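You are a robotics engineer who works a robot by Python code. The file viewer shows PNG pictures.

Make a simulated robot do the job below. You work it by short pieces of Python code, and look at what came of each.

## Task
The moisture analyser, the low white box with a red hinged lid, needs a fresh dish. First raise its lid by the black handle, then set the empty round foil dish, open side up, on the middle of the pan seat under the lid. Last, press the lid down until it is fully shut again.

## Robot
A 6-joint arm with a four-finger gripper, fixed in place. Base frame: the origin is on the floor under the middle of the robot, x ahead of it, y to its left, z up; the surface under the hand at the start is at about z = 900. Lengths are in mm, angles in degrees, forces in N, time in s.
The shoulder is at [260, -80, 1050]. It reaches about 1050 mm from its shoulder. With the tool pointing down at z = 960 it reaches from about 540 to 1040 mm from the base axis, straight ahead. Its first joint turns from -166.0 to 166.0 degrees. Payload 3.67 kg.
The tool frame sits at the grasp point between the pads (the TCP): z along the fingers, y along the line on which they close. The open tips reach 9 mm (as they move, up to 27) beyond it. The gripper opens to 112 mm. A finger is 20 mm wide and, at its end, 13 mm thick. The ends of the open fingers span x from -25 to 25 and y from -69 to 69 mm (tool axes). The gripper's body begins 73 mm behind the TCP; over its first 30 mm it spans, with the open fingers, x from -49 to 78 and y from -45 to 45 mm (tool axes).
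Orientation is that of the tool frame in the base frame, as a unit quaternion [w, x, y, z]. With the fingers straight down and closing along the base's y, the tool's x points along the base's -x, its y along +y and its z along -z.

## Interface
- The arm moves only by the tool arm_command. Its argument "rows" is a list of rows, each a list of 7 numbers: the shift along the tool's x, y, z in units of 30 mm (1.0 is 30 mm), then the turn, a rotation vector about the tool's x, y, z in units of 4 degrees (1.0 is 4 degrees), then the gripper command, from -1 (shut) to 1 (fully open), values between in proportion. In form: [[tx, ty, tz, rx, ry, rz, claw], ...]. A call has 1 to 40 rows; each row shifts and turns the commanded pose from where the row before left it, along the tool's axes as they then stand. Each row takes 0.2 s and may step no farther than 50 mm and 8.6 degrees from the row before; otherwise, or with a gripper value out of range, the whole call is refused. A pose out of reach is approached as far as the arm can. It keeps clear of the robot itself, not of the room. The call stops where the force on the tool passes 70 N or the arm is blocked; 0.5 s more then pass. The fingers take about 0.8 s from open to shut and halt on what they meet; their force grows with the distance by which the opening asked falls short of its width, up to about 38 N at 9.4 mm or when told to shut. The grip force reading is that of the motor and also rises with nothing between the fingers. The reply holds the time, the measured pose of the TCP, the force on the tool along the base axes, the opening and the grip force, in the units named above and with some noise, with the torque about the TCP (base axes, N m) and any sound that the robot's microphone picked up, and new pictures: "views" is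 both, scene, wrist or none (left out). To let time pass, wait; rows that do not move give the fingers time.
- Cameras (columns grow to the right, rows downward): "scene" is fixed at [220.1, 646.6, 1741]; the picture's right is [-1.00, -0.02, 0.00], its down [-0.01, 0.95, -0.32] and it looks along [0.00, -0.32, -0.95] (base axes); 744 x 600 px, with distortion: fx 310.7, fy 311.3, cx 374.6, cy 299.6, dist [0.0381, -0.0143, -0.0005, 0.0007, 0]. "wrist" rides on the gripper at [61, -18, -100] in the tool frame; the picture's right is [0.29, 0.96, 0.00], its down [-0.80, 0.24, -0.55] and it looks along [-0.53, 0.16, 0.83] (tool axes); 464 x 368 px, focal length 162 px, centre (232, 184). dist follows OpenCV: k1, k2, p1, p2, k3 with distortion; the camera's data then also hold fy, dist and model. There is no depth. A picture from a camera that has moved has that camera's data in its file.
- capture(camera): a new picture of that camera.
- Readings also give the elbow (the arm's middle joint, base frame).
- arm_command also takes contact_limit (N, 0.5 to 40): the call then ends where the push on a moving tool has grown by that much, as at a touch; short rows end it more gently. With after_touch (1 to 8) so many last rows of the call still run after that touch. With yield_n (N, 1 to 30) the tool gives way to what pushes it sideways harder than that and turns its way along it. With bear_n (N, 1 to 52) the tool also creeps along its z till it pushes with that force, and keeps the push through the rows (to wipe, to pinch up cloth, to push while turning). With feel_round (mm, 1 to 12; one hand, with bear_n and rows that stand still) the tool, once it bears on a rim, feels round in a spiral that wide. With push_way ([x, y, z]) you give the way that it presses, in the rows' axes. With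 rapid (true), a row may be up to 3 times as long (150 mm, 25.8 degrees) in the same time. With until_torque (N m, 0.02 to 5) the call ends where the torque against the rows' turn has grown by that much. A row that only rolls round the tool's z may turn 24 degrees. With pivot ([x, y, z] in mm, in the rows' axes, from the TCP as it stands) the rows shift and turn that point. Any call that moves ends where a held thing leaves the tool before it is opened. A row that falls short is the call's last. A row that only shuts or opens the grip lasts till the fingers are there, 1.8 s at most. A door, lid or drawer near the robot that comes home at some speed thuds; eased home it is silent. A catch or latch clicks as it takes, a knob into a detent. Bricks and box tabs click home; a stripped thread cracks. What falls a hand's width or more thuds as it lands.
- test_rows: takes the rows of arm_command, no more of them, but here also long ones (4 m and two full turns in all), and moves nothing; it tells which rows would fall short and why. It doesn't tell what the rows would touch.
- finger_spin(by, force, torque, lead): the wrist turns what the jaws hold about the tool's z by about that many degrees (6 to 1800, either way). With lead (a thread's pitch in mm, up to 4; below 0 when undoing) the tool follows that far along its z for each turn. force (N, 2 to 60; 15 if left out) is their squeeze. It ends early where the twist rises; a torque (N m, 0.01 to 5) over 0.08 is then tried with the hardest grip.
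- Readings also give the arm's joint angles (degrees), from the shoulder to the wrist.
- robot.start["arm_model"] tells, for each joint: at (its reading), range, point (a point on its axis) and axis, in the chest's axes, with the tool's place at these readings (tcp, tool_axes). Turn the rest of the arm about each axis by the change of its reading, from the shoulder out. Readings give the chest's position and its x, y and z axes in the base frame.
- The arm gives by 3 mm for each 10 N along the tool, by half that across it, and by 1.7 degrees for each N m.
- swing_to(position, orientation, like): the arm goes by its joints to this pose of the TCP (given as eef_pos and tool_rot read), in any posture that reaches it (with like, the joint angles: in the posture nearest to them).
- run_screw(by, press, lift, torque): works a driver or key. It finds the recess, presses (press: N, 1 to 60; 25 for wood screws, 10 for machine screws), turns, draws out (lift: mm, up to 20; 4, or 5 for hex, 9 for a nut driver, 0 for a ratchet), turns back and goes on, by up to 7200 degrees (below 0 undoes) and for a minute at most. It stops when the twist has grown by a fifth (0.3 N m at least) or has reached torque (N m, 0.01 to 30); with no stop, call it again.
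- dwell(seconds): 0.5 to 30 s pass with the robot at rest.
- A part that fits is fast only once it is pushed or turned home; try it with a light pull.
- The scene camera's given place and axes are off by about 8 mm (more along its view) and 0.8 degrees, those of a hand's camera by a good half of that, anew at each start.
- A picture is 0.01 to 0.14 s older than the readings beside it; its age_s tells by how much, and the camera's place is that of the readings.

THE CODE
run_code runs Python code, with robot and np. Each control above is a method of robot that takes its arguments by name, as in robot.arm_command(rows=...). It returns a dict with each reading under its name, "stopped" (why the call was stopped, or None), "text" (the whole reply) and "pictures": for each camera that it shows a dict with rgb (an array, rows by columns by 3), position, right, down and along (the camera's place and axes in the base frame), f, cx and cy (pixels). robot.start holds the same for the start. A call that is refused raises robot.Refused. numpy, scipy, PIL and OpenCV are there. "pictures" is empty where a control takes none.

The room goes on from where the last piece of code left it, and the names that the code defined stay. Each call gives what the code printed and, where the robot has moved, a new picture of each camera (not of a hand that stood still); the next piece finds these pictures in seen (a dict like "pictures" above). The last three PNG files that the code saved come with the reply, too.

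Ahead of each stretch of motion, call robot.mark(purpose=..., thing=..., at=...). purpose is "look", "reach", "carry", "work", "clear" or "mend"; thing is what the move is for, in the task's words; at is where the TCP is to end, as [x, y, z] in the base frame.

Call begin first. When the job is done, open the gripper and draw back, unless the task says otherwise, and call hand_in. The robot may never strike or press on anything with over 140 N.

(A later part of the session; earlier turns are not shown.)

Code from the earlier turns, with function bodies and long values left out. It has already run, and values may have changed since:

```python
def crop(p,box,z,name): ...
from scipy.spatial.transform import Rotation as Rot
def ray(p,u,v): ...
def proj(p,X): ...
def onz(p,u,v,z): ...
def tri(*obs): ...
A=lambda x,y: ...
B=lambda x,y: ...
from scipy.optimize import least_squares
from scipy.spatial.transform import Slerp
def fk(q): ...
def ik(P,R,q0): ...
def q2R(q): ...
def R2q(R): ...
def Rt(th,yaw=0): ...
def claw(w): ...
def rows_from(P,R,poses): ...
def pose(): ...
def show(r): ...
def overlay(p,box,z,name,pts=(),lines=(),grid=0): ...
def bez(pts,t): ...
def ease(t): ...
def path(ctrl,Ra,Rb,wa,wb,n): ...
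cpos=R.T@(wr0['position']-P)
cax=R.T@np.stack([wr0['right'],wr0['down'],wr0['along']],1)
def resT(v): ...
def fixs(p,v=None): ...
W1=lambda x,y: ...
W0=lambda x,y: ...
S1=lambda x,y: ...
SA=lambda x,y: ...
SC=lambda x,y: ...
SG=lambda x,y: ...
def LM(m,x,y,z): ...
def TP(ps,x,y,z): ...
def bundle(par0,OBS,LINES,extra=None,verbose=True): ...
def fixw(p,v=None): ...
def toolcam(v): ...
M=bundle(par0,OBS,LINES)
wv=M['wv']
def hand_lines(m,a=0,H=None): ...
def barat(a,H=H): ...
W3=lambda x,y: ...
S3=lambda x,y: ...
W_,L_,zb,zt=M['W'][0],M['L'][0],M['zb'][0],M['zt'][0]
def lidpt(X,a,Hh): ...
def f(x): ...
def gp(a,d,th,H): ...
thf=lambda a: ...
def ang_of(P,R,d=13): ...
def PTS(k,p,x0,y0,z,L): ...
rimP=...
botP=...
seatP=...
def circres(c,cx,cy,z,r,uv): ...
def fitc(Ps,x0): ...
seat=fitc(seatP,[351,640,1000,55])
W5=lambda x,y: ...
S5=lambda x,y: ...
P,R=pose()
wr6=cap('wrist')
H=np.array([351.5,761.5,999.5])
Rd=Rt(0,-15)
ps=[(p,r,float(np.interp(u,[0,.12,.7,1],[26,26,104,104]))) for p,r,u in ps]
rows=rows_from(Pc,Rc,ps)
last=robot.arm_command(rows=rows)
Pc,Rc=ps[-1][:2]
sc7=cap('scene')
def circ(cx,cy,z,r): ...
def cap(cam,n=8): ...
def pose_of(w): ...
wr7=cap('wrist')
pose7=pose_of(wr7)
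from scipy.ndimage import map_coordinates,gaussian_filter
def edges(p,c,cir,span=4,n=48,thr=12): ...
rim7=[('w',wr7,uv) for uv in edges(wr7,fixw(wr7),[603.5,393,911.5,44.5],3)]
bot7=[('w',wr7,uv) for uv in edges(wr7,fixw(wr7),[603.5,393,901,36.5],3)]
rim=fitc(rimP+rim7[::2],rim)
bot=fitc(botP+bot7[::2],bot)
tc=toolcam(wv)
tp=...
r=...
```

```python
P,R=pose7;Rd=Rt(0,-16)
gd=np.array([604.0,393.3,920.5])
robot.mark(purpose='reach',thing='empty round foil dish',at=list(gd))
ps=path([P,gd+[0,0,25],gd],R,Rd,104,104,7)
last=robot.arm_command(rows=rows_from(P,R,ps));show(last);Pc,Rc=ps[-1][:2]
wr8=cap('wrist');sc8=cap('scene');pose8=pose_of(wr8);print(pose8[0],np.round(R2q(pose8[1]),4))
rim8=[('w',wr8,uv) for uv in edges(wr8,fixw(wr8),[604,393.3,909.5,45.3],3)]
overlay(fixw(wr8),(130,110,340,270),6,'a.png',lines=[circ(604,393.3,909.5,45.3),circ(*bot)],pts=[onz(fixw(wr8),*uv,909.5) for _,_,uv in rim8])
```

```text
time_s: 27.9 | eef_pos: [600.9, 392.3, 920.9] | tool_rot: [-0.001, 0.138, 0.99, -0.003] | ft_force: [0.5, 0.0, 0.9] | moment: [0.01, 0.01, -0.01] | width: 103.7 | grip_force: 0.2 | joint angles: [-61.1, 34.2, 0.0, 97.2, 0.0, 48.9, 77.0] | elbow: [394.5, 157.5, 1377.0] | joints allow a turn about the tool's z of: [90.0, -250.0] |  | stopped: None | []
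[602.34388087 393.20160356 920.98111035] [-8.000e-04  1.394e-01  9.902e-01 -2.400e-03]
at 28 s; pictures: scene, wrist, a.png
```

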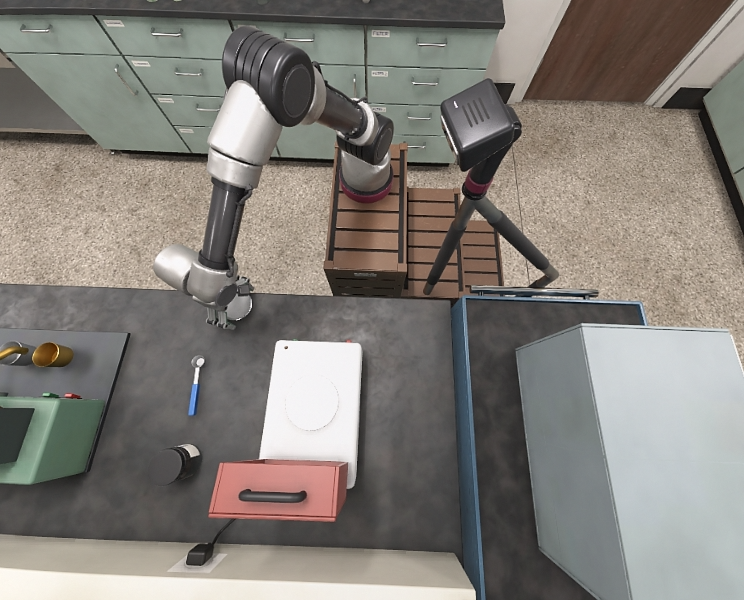

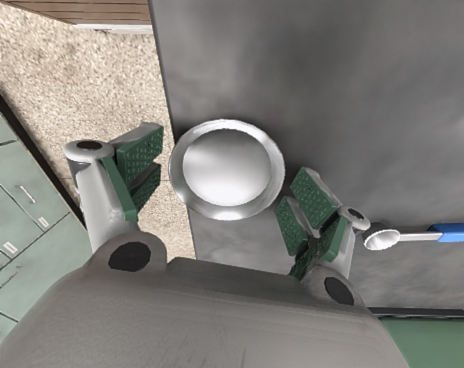

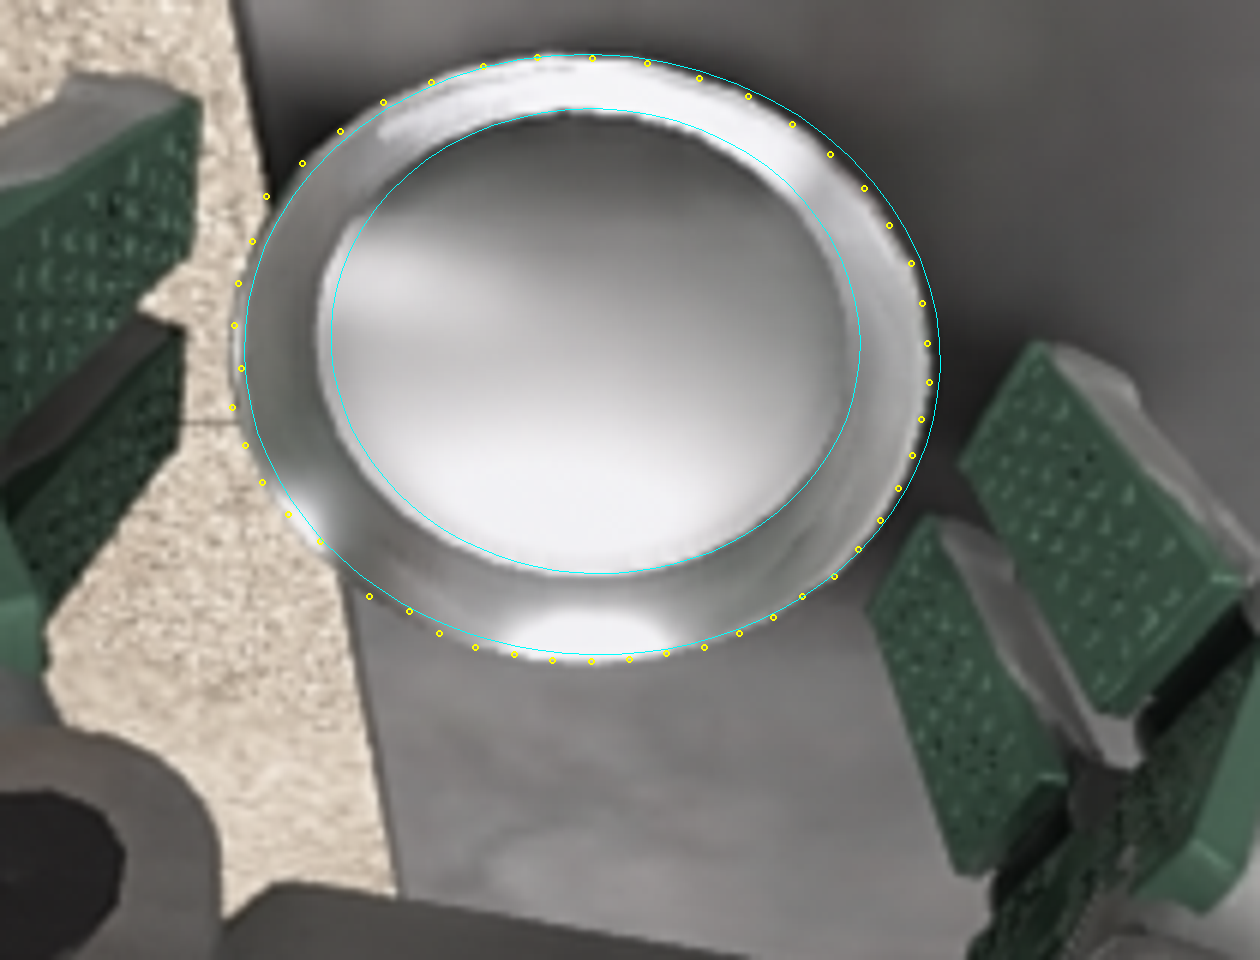

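```python
for Ps in (rim7+rim8,rimP[21:]+rim8[::2],rimP+rim7[::2]+rim8[::2]):
    x=fitc(Ps,rim);print('  tool',(pose8[1].T@(x[:3]-pose8[0])).round(1))
bot8=[('w',wr8,uv) for uv in edges(wr8,fixw(wr8),[605,391.5,897.5,37.6],3)]
for Ps in (bot7+bot8,botP[13:]+bot8[::2]):
    x=fitc(Ps,bot);print('  tool',(pose8[1].T@(x[:3]-pose8[0])).round(1))
r=robot.capture(camera='wrist');print(r['text'])
```

```text
[601.3 392.4 915.1  43.5] rms 0.67
  tool [ 0.8 -1.1  5.9]
[604.5 391.8 909.7  45.6] rms 0.49
  tool [-2.5 -0.7 11.3]
[604.9 392.7 908.8  45.8] rms 0.93
  tool [-2.6  0.3 12.2]
[601.5 392.2 905.   35.6] rms 0.41
  tool [ 0.5 -1.1 16. ]
[602.8 391.8 902.6  36.3] rms 0.19
  tool [-0.8 -1.2 18.4]
taken
at 28 s; pictures: none, as the robot has not moved
```

```python
last=robot.arm_command(rows=[[-.5/30,-.8/30,0,0,0,0,claw(96)],[0,0,0,0,0,0,claw(91.5)],[0,0,0,0,0,0,claw(87.5)],[0,0,0,0,0,0,claw(87.5)]]);show(last)
Pc=Pc+Rc@np.array([-.5,-.8,0])
wr9=cap('wrist');pose9=pose_of(wr9)
crop(wr9,(130,110,340,270),6,'a.png')
```

```text
time_s: 29.3 | eef_pos: [602.2, 393.6, 920.7] | tool_rot: [-0.004, 0.139, 0.99, 0.0] | ft_force: [0.0, -0.3, 0.1] | mean force: [0.46, -0.11, 0.3] | moment: [0.01, -0.02, 0.0] | width: 88.5 | grip_force: 1.6 | joint angles: [-60.8, 34.0, 0.0, 97.4, 0.4, 48.6, 76.4] | elbow: [392.6, 153.8, 1377.1] | joints allow a turn about the tool's z of: [90.0, -250.0] |  | stopped: None | []
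at 29 s; pictures: scene, wrist, a.png
```

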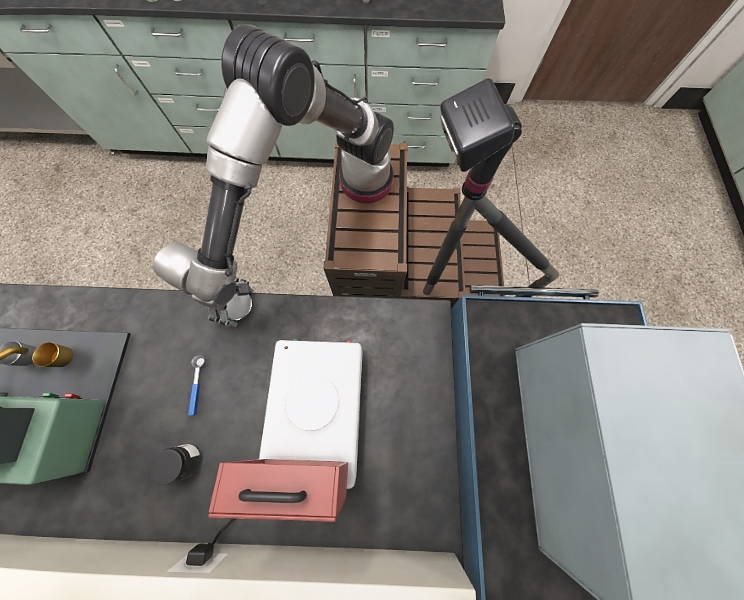

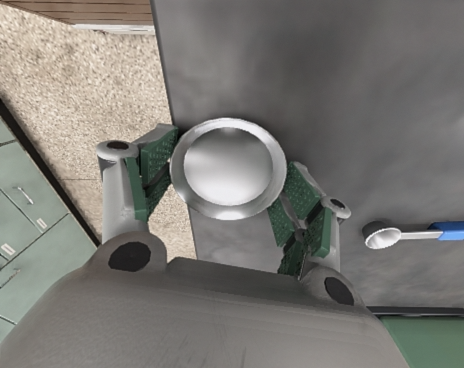

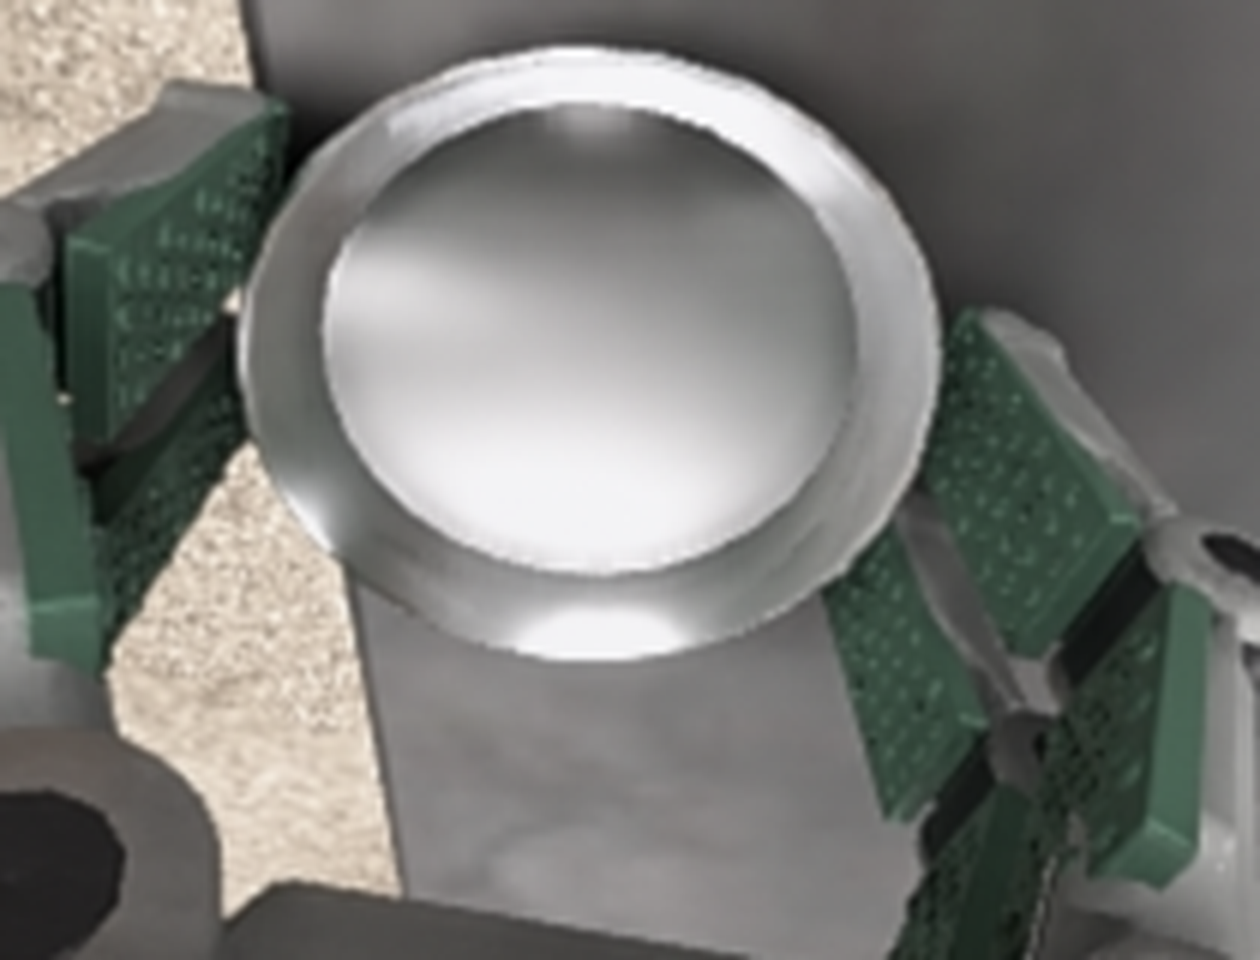

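```python
GW=84.5
last=robot.arm_command(rows=[[0,0,0,0,0,0,claw(GW)]]);show(last)
wr10=cap('wrist');pose10=pose_of(wr10)
robot.mark(purpose='carry',thing='empty round foil dish to the middle of the pan seat',at=[351,643,1021])
ps=[(Pc+np.array([0,y,z]),Rc,GW) for y,z in((0,2),(0,8),(.5,17),(1.5,26),(2,30))]
last=robot.arm_command(rows=rows_from(Pc,Rc,ps));show(last);Pc,Rc=ps[-1][:2]
wr11=cap('wrist');pose11=pose_of(wr11)
crop(wr10,(130,110,340,270),4,'a.png');crop(wr11,(130,110,340,270),4,'b.png')
def dish_in_tool(w,rad=44.6):
    tc=toolcam(wv);E=edges(w,tc,[-.5,0,8,44.6],3)
    r=least_squares(lambda x:[circres(tc,*x,rad,uv) for uv in E],[0,0,8],loss='soft_l1',f_scale=.3)
    E2=edges(w,tc,[-.5,0,18.5,36.6],2.5)
    r2=least_squares(lambda x:[circres(tc,r.x[0],r.x[1],*x,uv) for uv in E2],[18,36],loss='soft_l1',f_scale=.3)
    return r.x.round(2),r2.x.round(2)
print(dish_in_tool(wr9),dish_in_tool(wr10),dish_in_tool(wr11));print(pose9[0],pose10[0],pose11[0],Pc)
```

```text
time_s: 30.1 | eef_pos: [602.2, 393.5, 920.6] | tool_rot: [0.0, 0.138, 0.99, 0.0] | ft_force: [-0.5, 0.4, 1.8] | mean force: [0.36, 0.22, 0.22] | moment: [0.03, -0.05, 0.02] | width: 88.5 | grip_force: 11.8 | joint angles: [-60.9, 34.0, 0.0, 97.6, 0.1, 48.4, 76.7] | elbow: [392.8, 154.8, 1377.9] | joints allow a turn about the tool's z of: [90.0, -250.0] |  | stopped: None | []
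time_s: 31.6 | eef_pos: [603.7, 393.5, 951.3] | tool_rot: [-0.001, 0.138, 0.99, 0.001] | ft_force: [0.0, 0.0, 0.7] | moment: [-0.01, 0.01, -0.01] | width: 88.5 | grip_force: 12.9 | joint angles: [-60.9, 31.9, 0.0, 96.0, 0.1, 52.0, 76.7] | elbow: [386.1, 147.1, 1389.4] | joints allow a turn about the tool's z of: [90.0, -250.0] |  | stopped: None | []
(array([ 0.29, -0.18,  8.14]), array([18.28, 36.35])) (array([ 0.25, -0.17,  8.5 ]), array([18.68, 36.37])) (array([ 0.26, -0.16,  8.42]), array([18.65, 36.37]))
[603.61706588 393.45376844 920.9389891 ] [602.76444852 392.24242639 920.68499148] [603.46283973 393.22057204 951.25668178] [604.26012096 394.39317197 950.5       ]
at 32 s; pictures: scene, wrist, a.png, b.png
```

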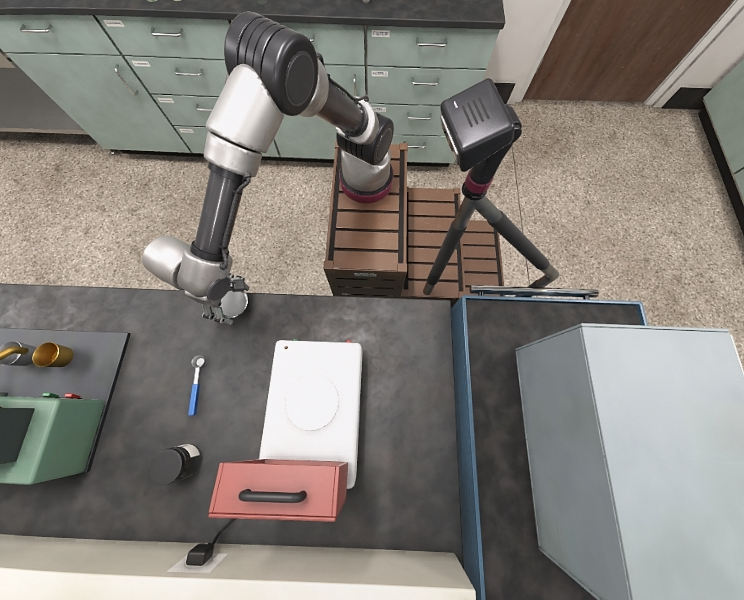

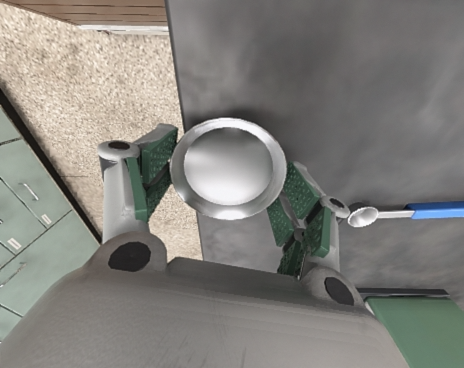

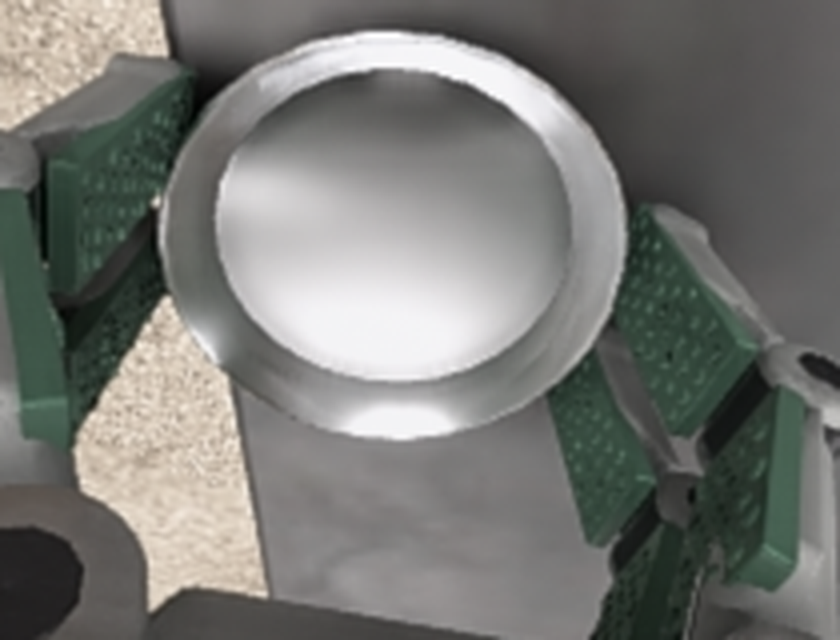

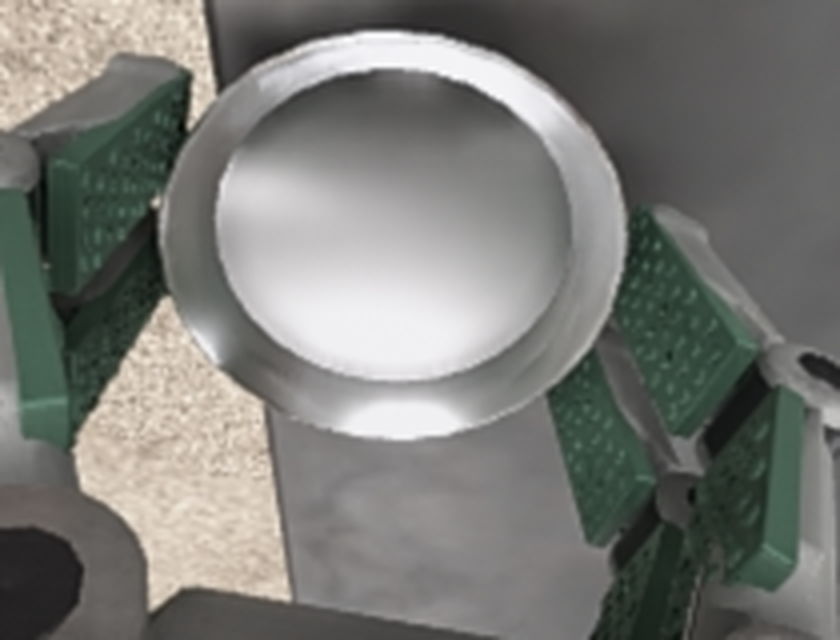

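```python
Rs=Rt(0,0)
ps=path([Pc,[604,400,1130],[352,615,1160],[352,643.5,1052]],Rc,Rs,GW,GW,20)
rows=rows_from(Pc,Rc,ps);print(robot.test_rows(rows=rows)['text']);print([tuple(p.round().astype(int).tolist()) for p,_,_ in ps])
last=robot.arm_command(rows=rows);show(last);Pc,Rc=ps[-1][:2]
wr12=cap('wrist');sc12=cap('scene');pose12=pose_of(wr12);print(pose12[0],dish_in_tool(wr12))
overlay(fixw(wr12),(130,70,340,250),5,'a.png',lines=[circ(*seat)])
```

```text
every row is in reach
[(604, 395, 954), (604, 395, 963), (602, 397, 978), (598, 401, 997), (590, 409, 1019), (578, 420, 1041), (561, 435, 1061), (541, 453, 1079), (518, 474, 1094), (494, 496, 1104), (469, 519, 1111), (444, 542, 1114), (420, 565, 1114), (399, 586, 1110), (381, 605, 1102), (366, 621, 1090), (357, 632, 1077), (353, 639, 1064), (352, 643, 1055), (352, 644, 1052)]
time_s: 36.5 | eef_pos: [349.8, 641.5, 1052.9] | tool_rot: [0.0, -0.004, 1.0, -0.001] | ft_force: [0.0, -0.7, 0.7] | moment: [0.02, -0.02, 0.03] | width: 88.5 | grip_force: 11.9 | joint angles: [-88.4, 48.5, 0.0, 48.9, 0.0, 82.6, 88.0] | elbow: [267.1, 265.4, 1299.3] | joints allow a turn about the tool's z of: [80.0, -260.0] |  | stopped: None | []
[ 349.94494794  642.10841328 1053.46531609] (array([ 0.01, -0.11,  8.76]), array([19.19, 36.51]))
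at 37 s; pictures: scene, wrist, a.png
```

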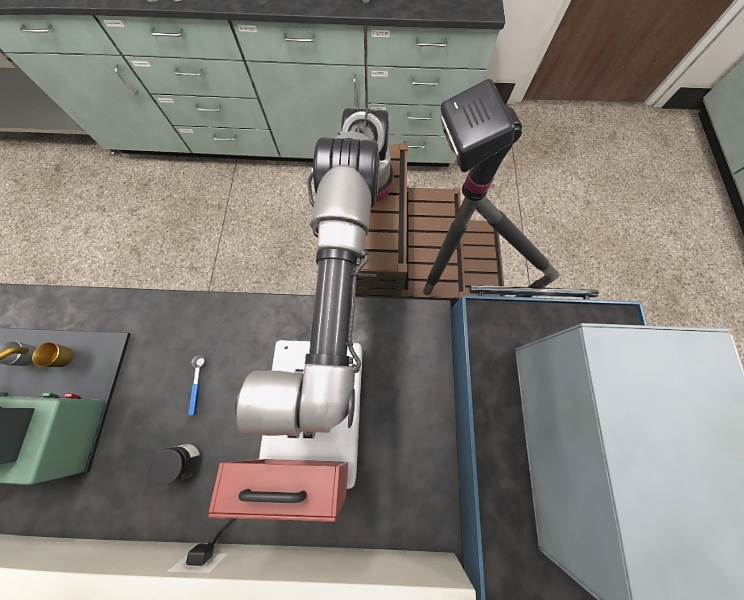

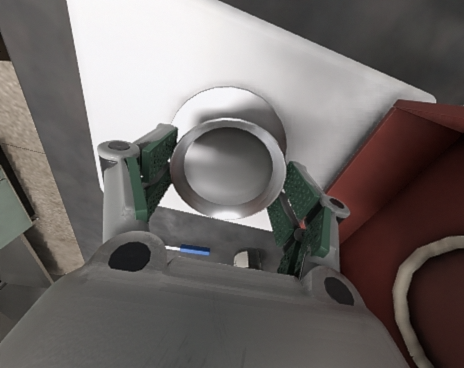

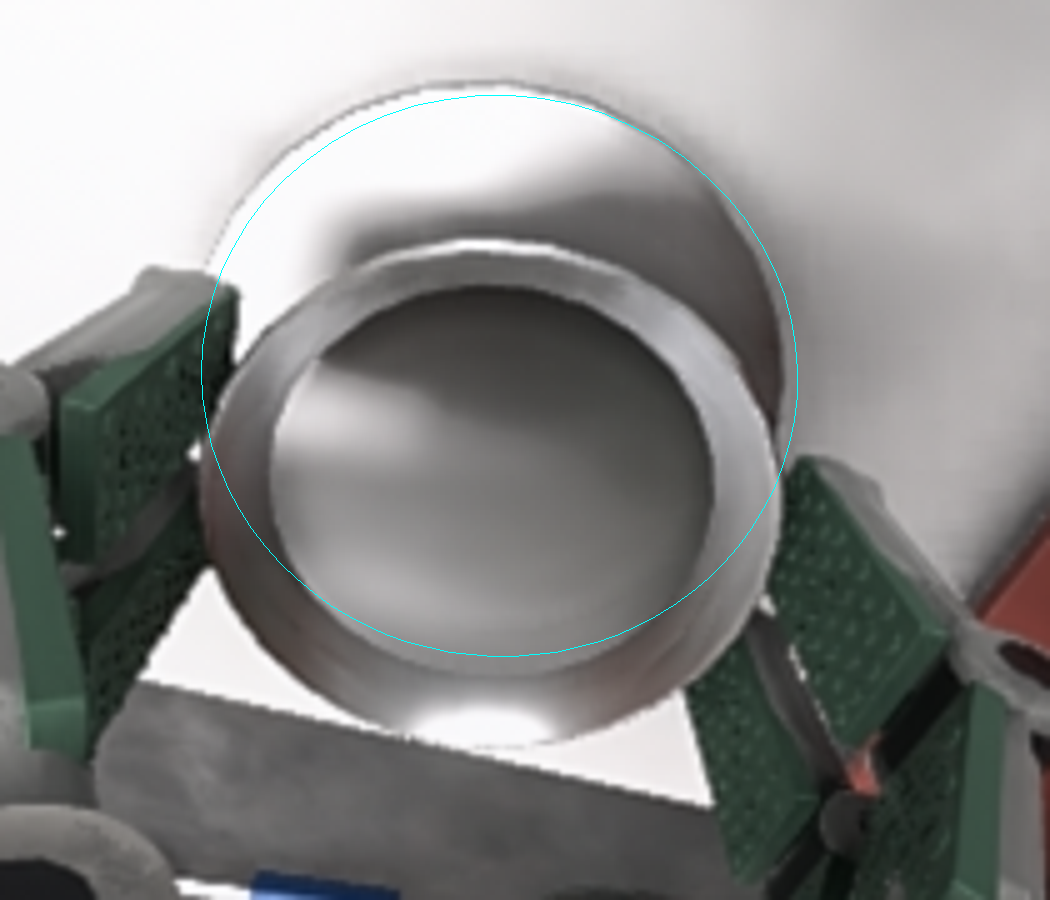

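```python
seat12=PTS('w',wr12,130,70,5,[(208,262),(240,203),(300,143),(380,102),(480,88),(570,101),(650,139),(720,196),(765,268),(783,350),(780,410)])
for z in (998,1000,1002):
    r=least_squares(lambda x:[circres(fixw(wr12),x[0],x[1],z,x[2],uv) for _,_,uv in seat12],[351,642,58]);print(z,r.x.round(1),np.abs(r.fun).max().round(2))
fitc(seat12+seatP,seat);fitc(seat12+seatP[21:],seat)
crop(sc7,(275,365,350,440),12,'a.png');crop(wr12,(160,75,300,165),8,'b.png')
```

```text
998 [351.8 640.1  59.6] 0.53
1000 [350.9 639.9  58.9] 0.53
1002 [350.1 639.7  58.1] 0.53
[ 350.6  641.2 1003.2   58.6] rms 1.1
[ 349.1  639.5 1004.4   57.2] rms 0.27
at 37 s; pictures: a.png, b.png
```

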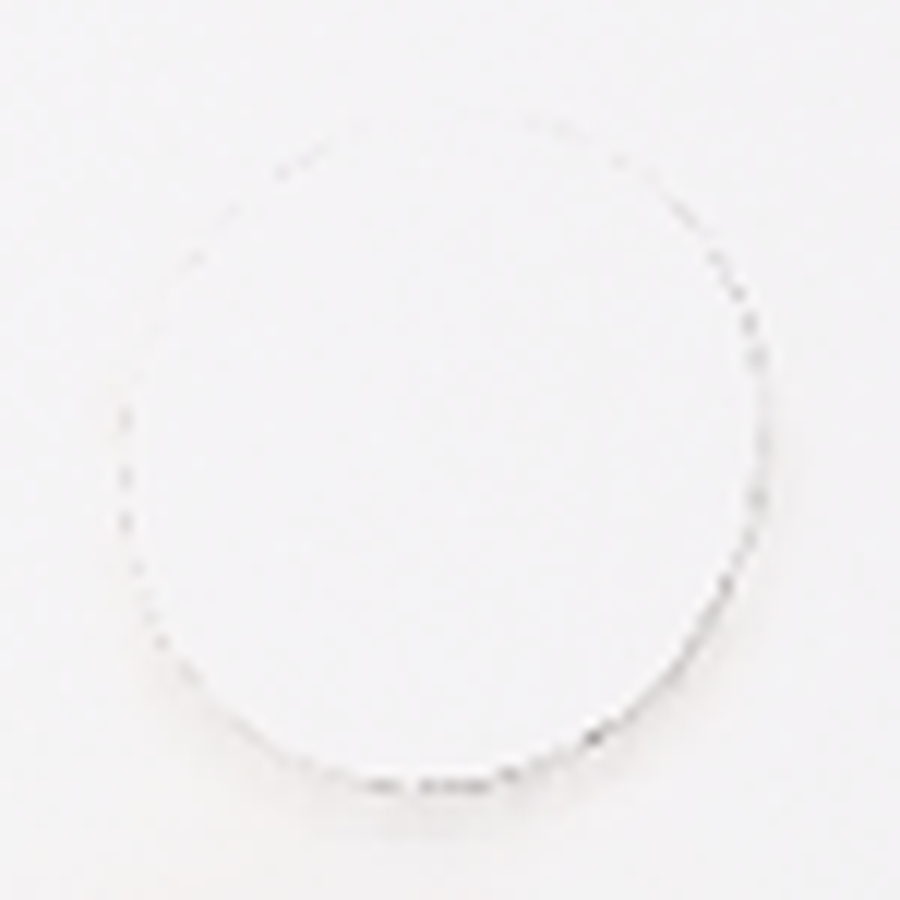

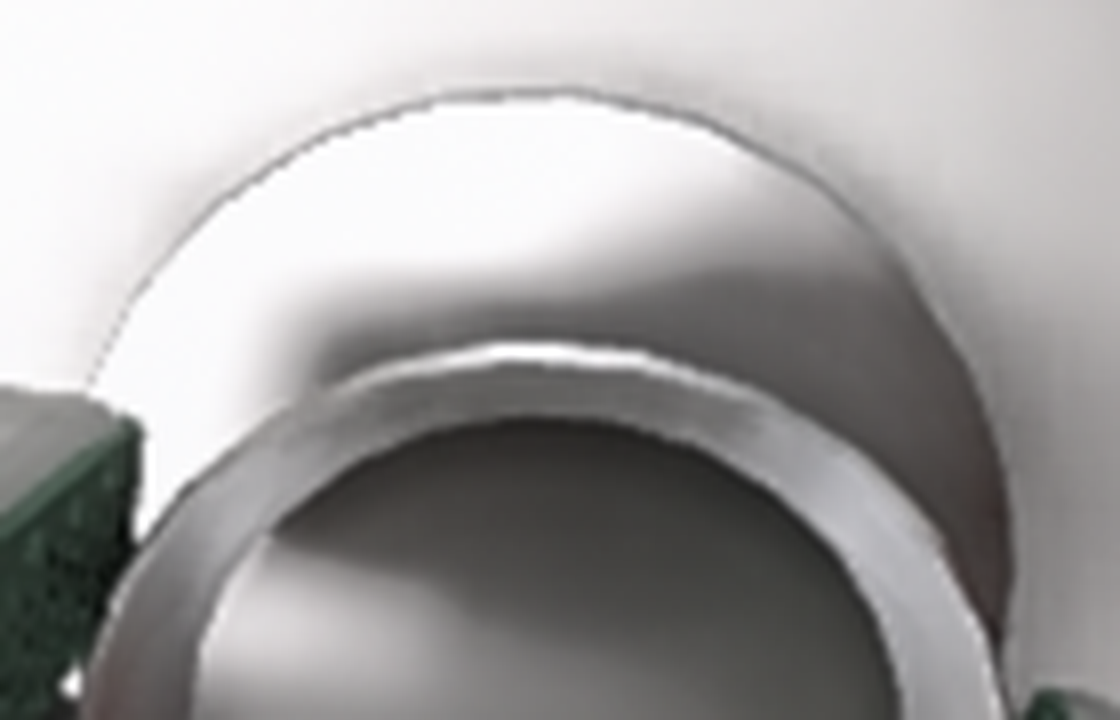

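```python
robot.mark(purpose='carry',thing='empty round foil dish to the middle of the pan seat',at=[351,640,1020])
dz=np.cumsum([3,5,5,5,4,3,2,1.5]+[1]*10)
ps=[(Pc+np.array([.9*min(1,d/18),-2.1*min(1,d/18),-d]),Rc,GW) for d in dz]
last=robot.arm_command(rows=rows_from(Pc,Rc,ps),contact_limit=2.5);show(last)
wr13=cap('wrist');pose13=pose_of(wr13);print(pose13[0],dish_in_tool(wr13))
overlay(fixw(wr13),(130,80,340,260),5,'a.png',lines=[circ(350.8,640,1000,58.9)])
```

```text
time_s: 39.8 | eef_pos: [350.5, 640.0, 1021.2] | tool_rot: [0.0, -0.004, 1.0, -0.001] | ft_force: [-0.2, 0.0, -0.7] | moment: [-0.01, -0.01, -0.01] | width: 88.5 | grip_force: 12.3 | joint angles: [-88.4, 48.6, 0.0, 53.7, 0.0, 77.8, 88.0] | elbow: [268.5, 263.4, 1299.9] | joints allow a turn about the tool's z of: [80.0, -260.0] |  | stopped: stopped in row 14: the force on the tool changed by as much as was asked; the commanded pose now lies on the row's line, as far along as the tool got | ["stopped in row 14: the force on the tool changed by as much as was asked; the commanded pose now lies on the row's line, as far along as the tool got"]
[ 350.13416639  639.54708803 1020.22509358] (array([-0.42, -0.06,  9.3 ]), array([19.92, 36.74]))
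at 40 s; pictures: scene, wrist, a.png
```

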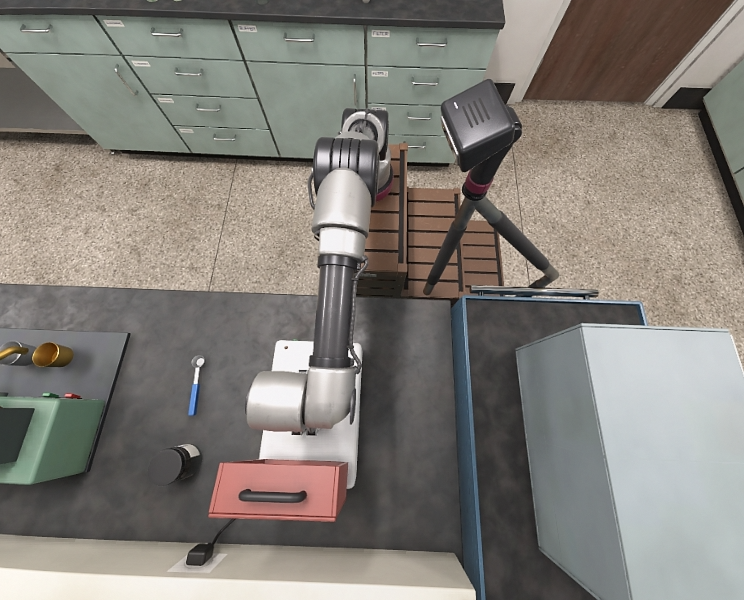

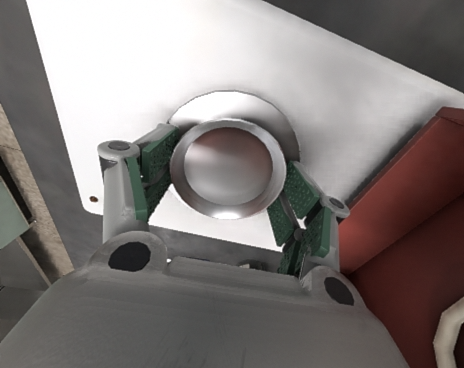

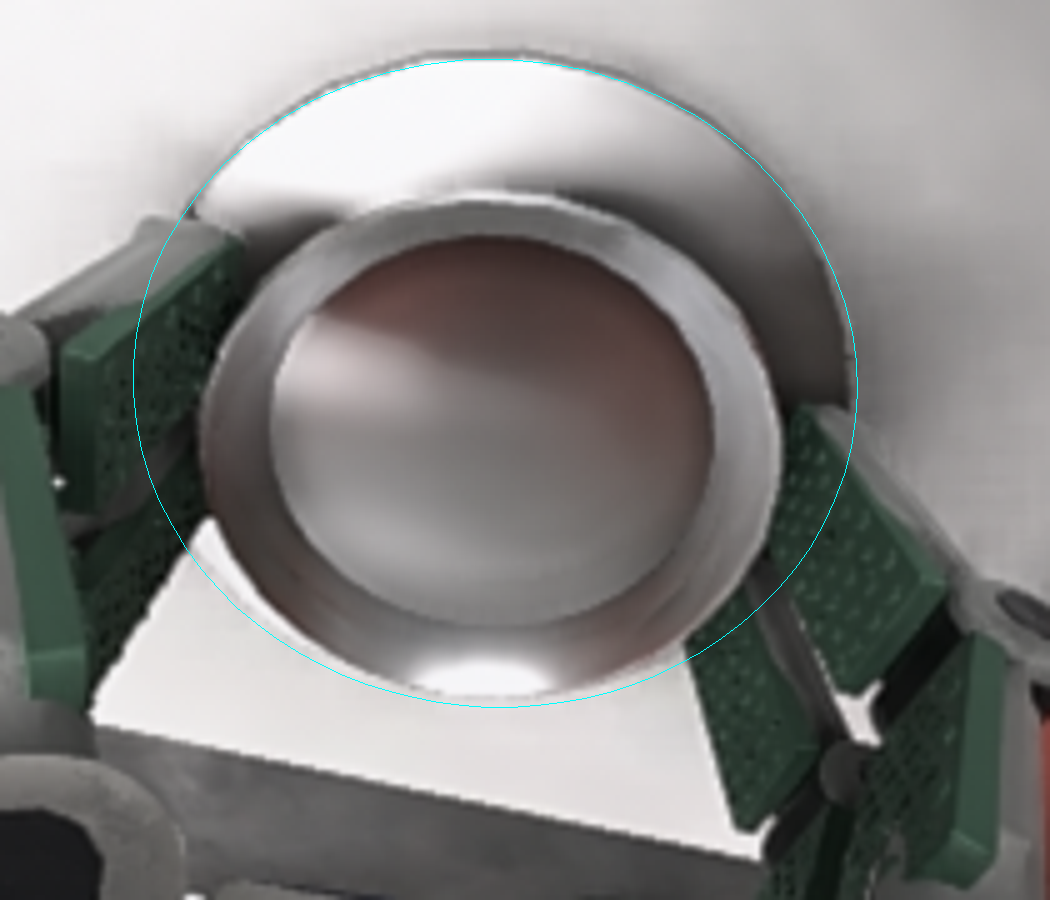

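```python
robot.mark(purpose='clear',thing='foil dish on the pan seat',at=[350,636,1115])
P=(pose13[0]+pose()[0])/2;R=pose13[1]
ps=[(P,R,101)]+path([P,P+[0,0,50],[350.5,636,1115]],R,R,101,101,7)
last=robot.arm_command(rows=rows_from(P,R,ps));show(last);Pc,Rc=ps[-1][:2]
wr14=cap('wrist');pose14=pose_of(wr14);print(pose14[0])
overlay(fixw(wr14),(170,70,300,190),8,'a.png',lines=[circ(350.8,640,1000,58.9),circ(350.8,640,1011.5,44.6)])
```

```text
time_s: 42.2 | eef_pos: [352.2, 635.2, 1115.9] | tool_rot: [-0.001, -0.004, 1.0, -0.001] | ft_force: [-0.1, -0.3, -0.4] | moment: [-0.01, 0.0, 0.0] | width: 101.7 | grip_force: 0.2 | joint angles: [-88.2, 47.9, 0.0, 40.5, 0.0, 91.6, 87.8] | elbow: [273.9, 263.6, 1303.5] | joints allow a turn about the tool's z of: [80.0, -260.0] |  | stopped: None | []
[ 351.69312138  636.20081945 1114.71267723]
at 42 s; pictures: scene, wrist, a.png
```

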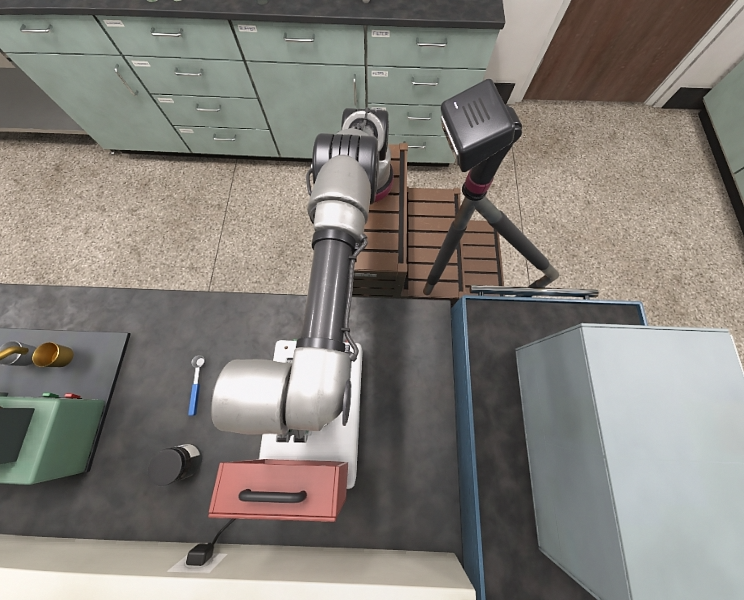

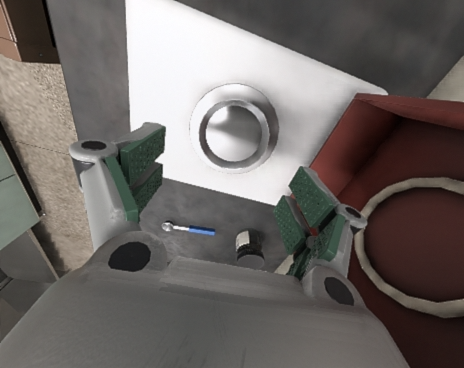

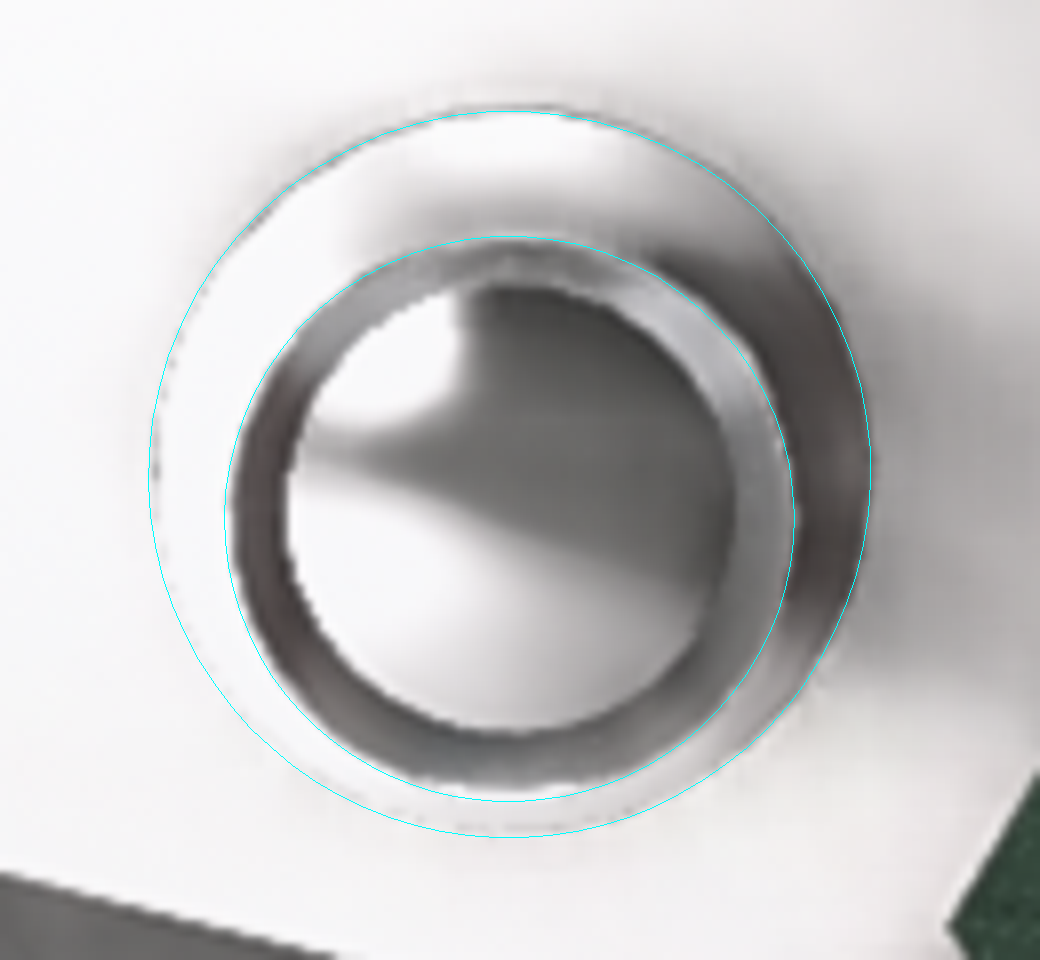

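```python
P=(pose14[0]+pose()[0])/2;R=pose14[1]
Rh=Rt(45,0);gh=np.array([351.5,755.0,1255.2])
ps=path([P,[351,605,1250],gh-125*Rh[:,2],gh],R,R,0,1,18)
S_=Slerp([0,1],Rot.from_matrix([R,Rh]))
ps=[(p,S_(min(1,1-(1-min(1,u/.85))**1.5)).as_matrix(),float(np.interp(u,[0,.4,1],[95,28,28]))) for p,_,u in ps]
edge=lidpt((0,0,zb),82.3,H)
qq=np.array(last['joint angles']);cl=[]
for p,r,w in ps:
    qq,e=ik(p,r,qq)
    pts=np.array([p+r@[0,sg*(w/2+t),z] for sg in(1,-1) for t,z in((0,26),(13,26),(22,-10),(30,-73))])
    loc=Rot.from_euler('x',82.3,degrees=True).apply(pts-H)+H
    d=np.hypot(np.maximum(0,np.maximum(546.3-loc[:,1],loc[:,1]-754)),np.maximum(0,np.maximum(zb-loc[:,2],loc[:,2]-zt))).min();cl.append(d)
    print(p.round(),qq.round(),round(d))
rows=rows_from(P,R,ps);t=robot.test_rows(rows=rows)['text'];print(t)
if 'every row' in t and min(cl)>3:
    robot.mark(purpose='reach',thing='black handle of the open lid',at=list(gh))
    last=robot.arm_command(rows=rows);show(last);Pc,Rc=ps[-1][:2]
    wr15=cap('wrist');pose15=pose_of(wr15);print(pose15[0])
    overlay(fixw(wr15),(0,0,394,290),3,'a.png',lines=hand_lines(M,82.3,H))
```

```text
[ 352.  635. 1118.] [-88.  48.   0.  41.   0.  91.  88.] 23
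[ 352.  634. 1125.] [-88.  45.   0.  44.   0.  88.  88.] 27
[ 352.  632. 1136.] [-88.  42.   0.  49.   0.  84.  88.] 36
[ 352.  630. 1150.] [-88.  39.   0.  53.   0.  79.  88.] 50
[ 352.  628. 1168.] [-88.  35.   0.  57.   1.  74.  88.] 56
[ 352.  628. 1187.] [-88.  32.   0.  61.   1.  69.  88.] 61
[ 351.  629. 1209.] [-88.  29.   0.  63.   1.  64.  88.] 63
[ 351.  633. 1231.] [-88.  27.  -0.  65.   1.  60.  87.] 62
[ 351.  641. 1253.] [-88.  26.  -0.  65.   1.  57.  87.] 63
[ 351.  654. 1273.] [-88.  26.  -0.  63.   2.  54.  87.] 69
[ 351.  672. 1286.] [-88.  27.  -0.  60.   2.  52.  87.] 69
[ 351.  693. 1290.] [-88.  29.   0.  57.   2.  51.  87.] 57
[ 351.  712. 1285.] [-88.  32.   0.  54.   2.  50.  87.] 41
[ 351.  728. 1277.] [-88.  34.   0.  51.   2.  49.  87.] 28
[ 351.  740. 1269.] [-88.  36.   0.  49.   2.  50.  87.] 18
[ 351.  748. 1262.] [-88.  38.   0.  47.   2.  50.  88.] 10
[ 351.  753. 1257.] [-88.  39.   0.  46.   2.  50.  88.] 4
[ 352.  755. 1255.] [-88.  39.   0.  46.   2.  50.  88.] 2
every row is in reach
at 42 s; pictures: scene, wrist
```

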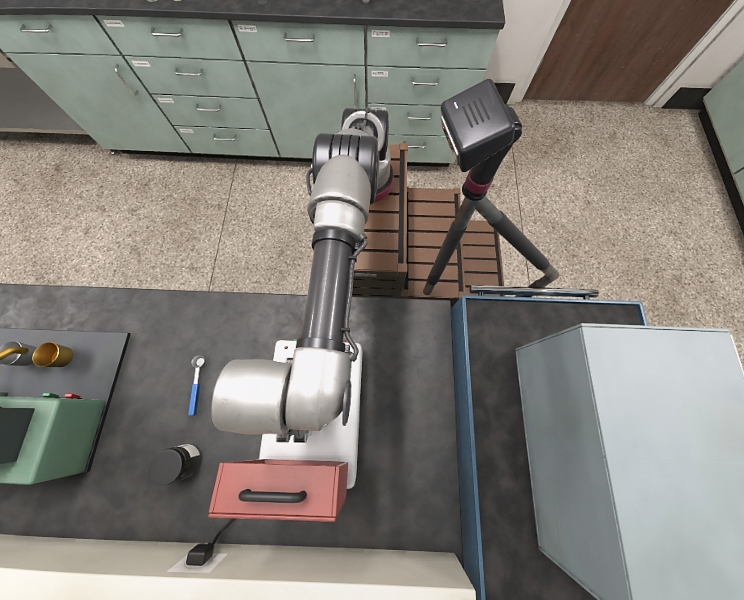

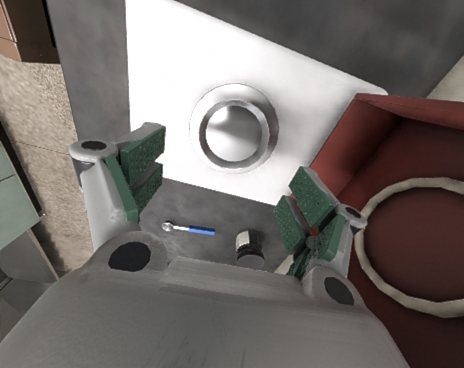

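```python
gh=np.array([351.5,754.4,1256.2])
ps=path([P,[351,605,1250],gh-125*Rh[:,2],gh],R,R,0,1,18)
ps=[(p,S_(min(1,1-(1-min(1,u/.85))**1.5)).as_matrix(),float(np.interp(u,[0,.4,1],[95,25,25]))) for p,_,u in ps]
robot.mark(purpose='reach',thing='black handle of the open lid',at=list(gh))
last=robot.arm_command(rows=rows_from(P,R,ps));show(last);Pc,Rc=ps[-1][:2]
wr15=cap('wrist');sc15=cap('scene');pose15=pose_of(wr15);print(pose15[0],np.round(R2q(pose15[1]),4))
crop(wr15,(150,70,320,240),5,'a.png');crop(wr6,(150,70,320,240),5,'b.png');crop(sc15,(200,340,380,540),4,'c.png')
```

```text
time_s: 46.1 | eef_pos: [351.3, 755.3, 1255.8] | tool_rot: [-0.002, 0.001, 0.924, 0.381] | ft_force: [-0.2, -0.7, 0.0] | moment: [0.01, 0.0, 0.02] | width: 24.9 | grip_force: 0.0 | joint angles: [-88.2, 38.9, 0.0, 46.0, 1.9, 50.1, 87.6] | elbow: [271.2, 217.7, 1355.0] | joints allow a turn about the tool's z of: [80.0, -260.0] |  | stopped: None | []
[ 351.20270141  756.93917453 1255.92013789] [-0.0023  0.0016  0.9241  0.3821]
at 46 s; pictures: scene, wrist, a.png, b.png, c.png
```

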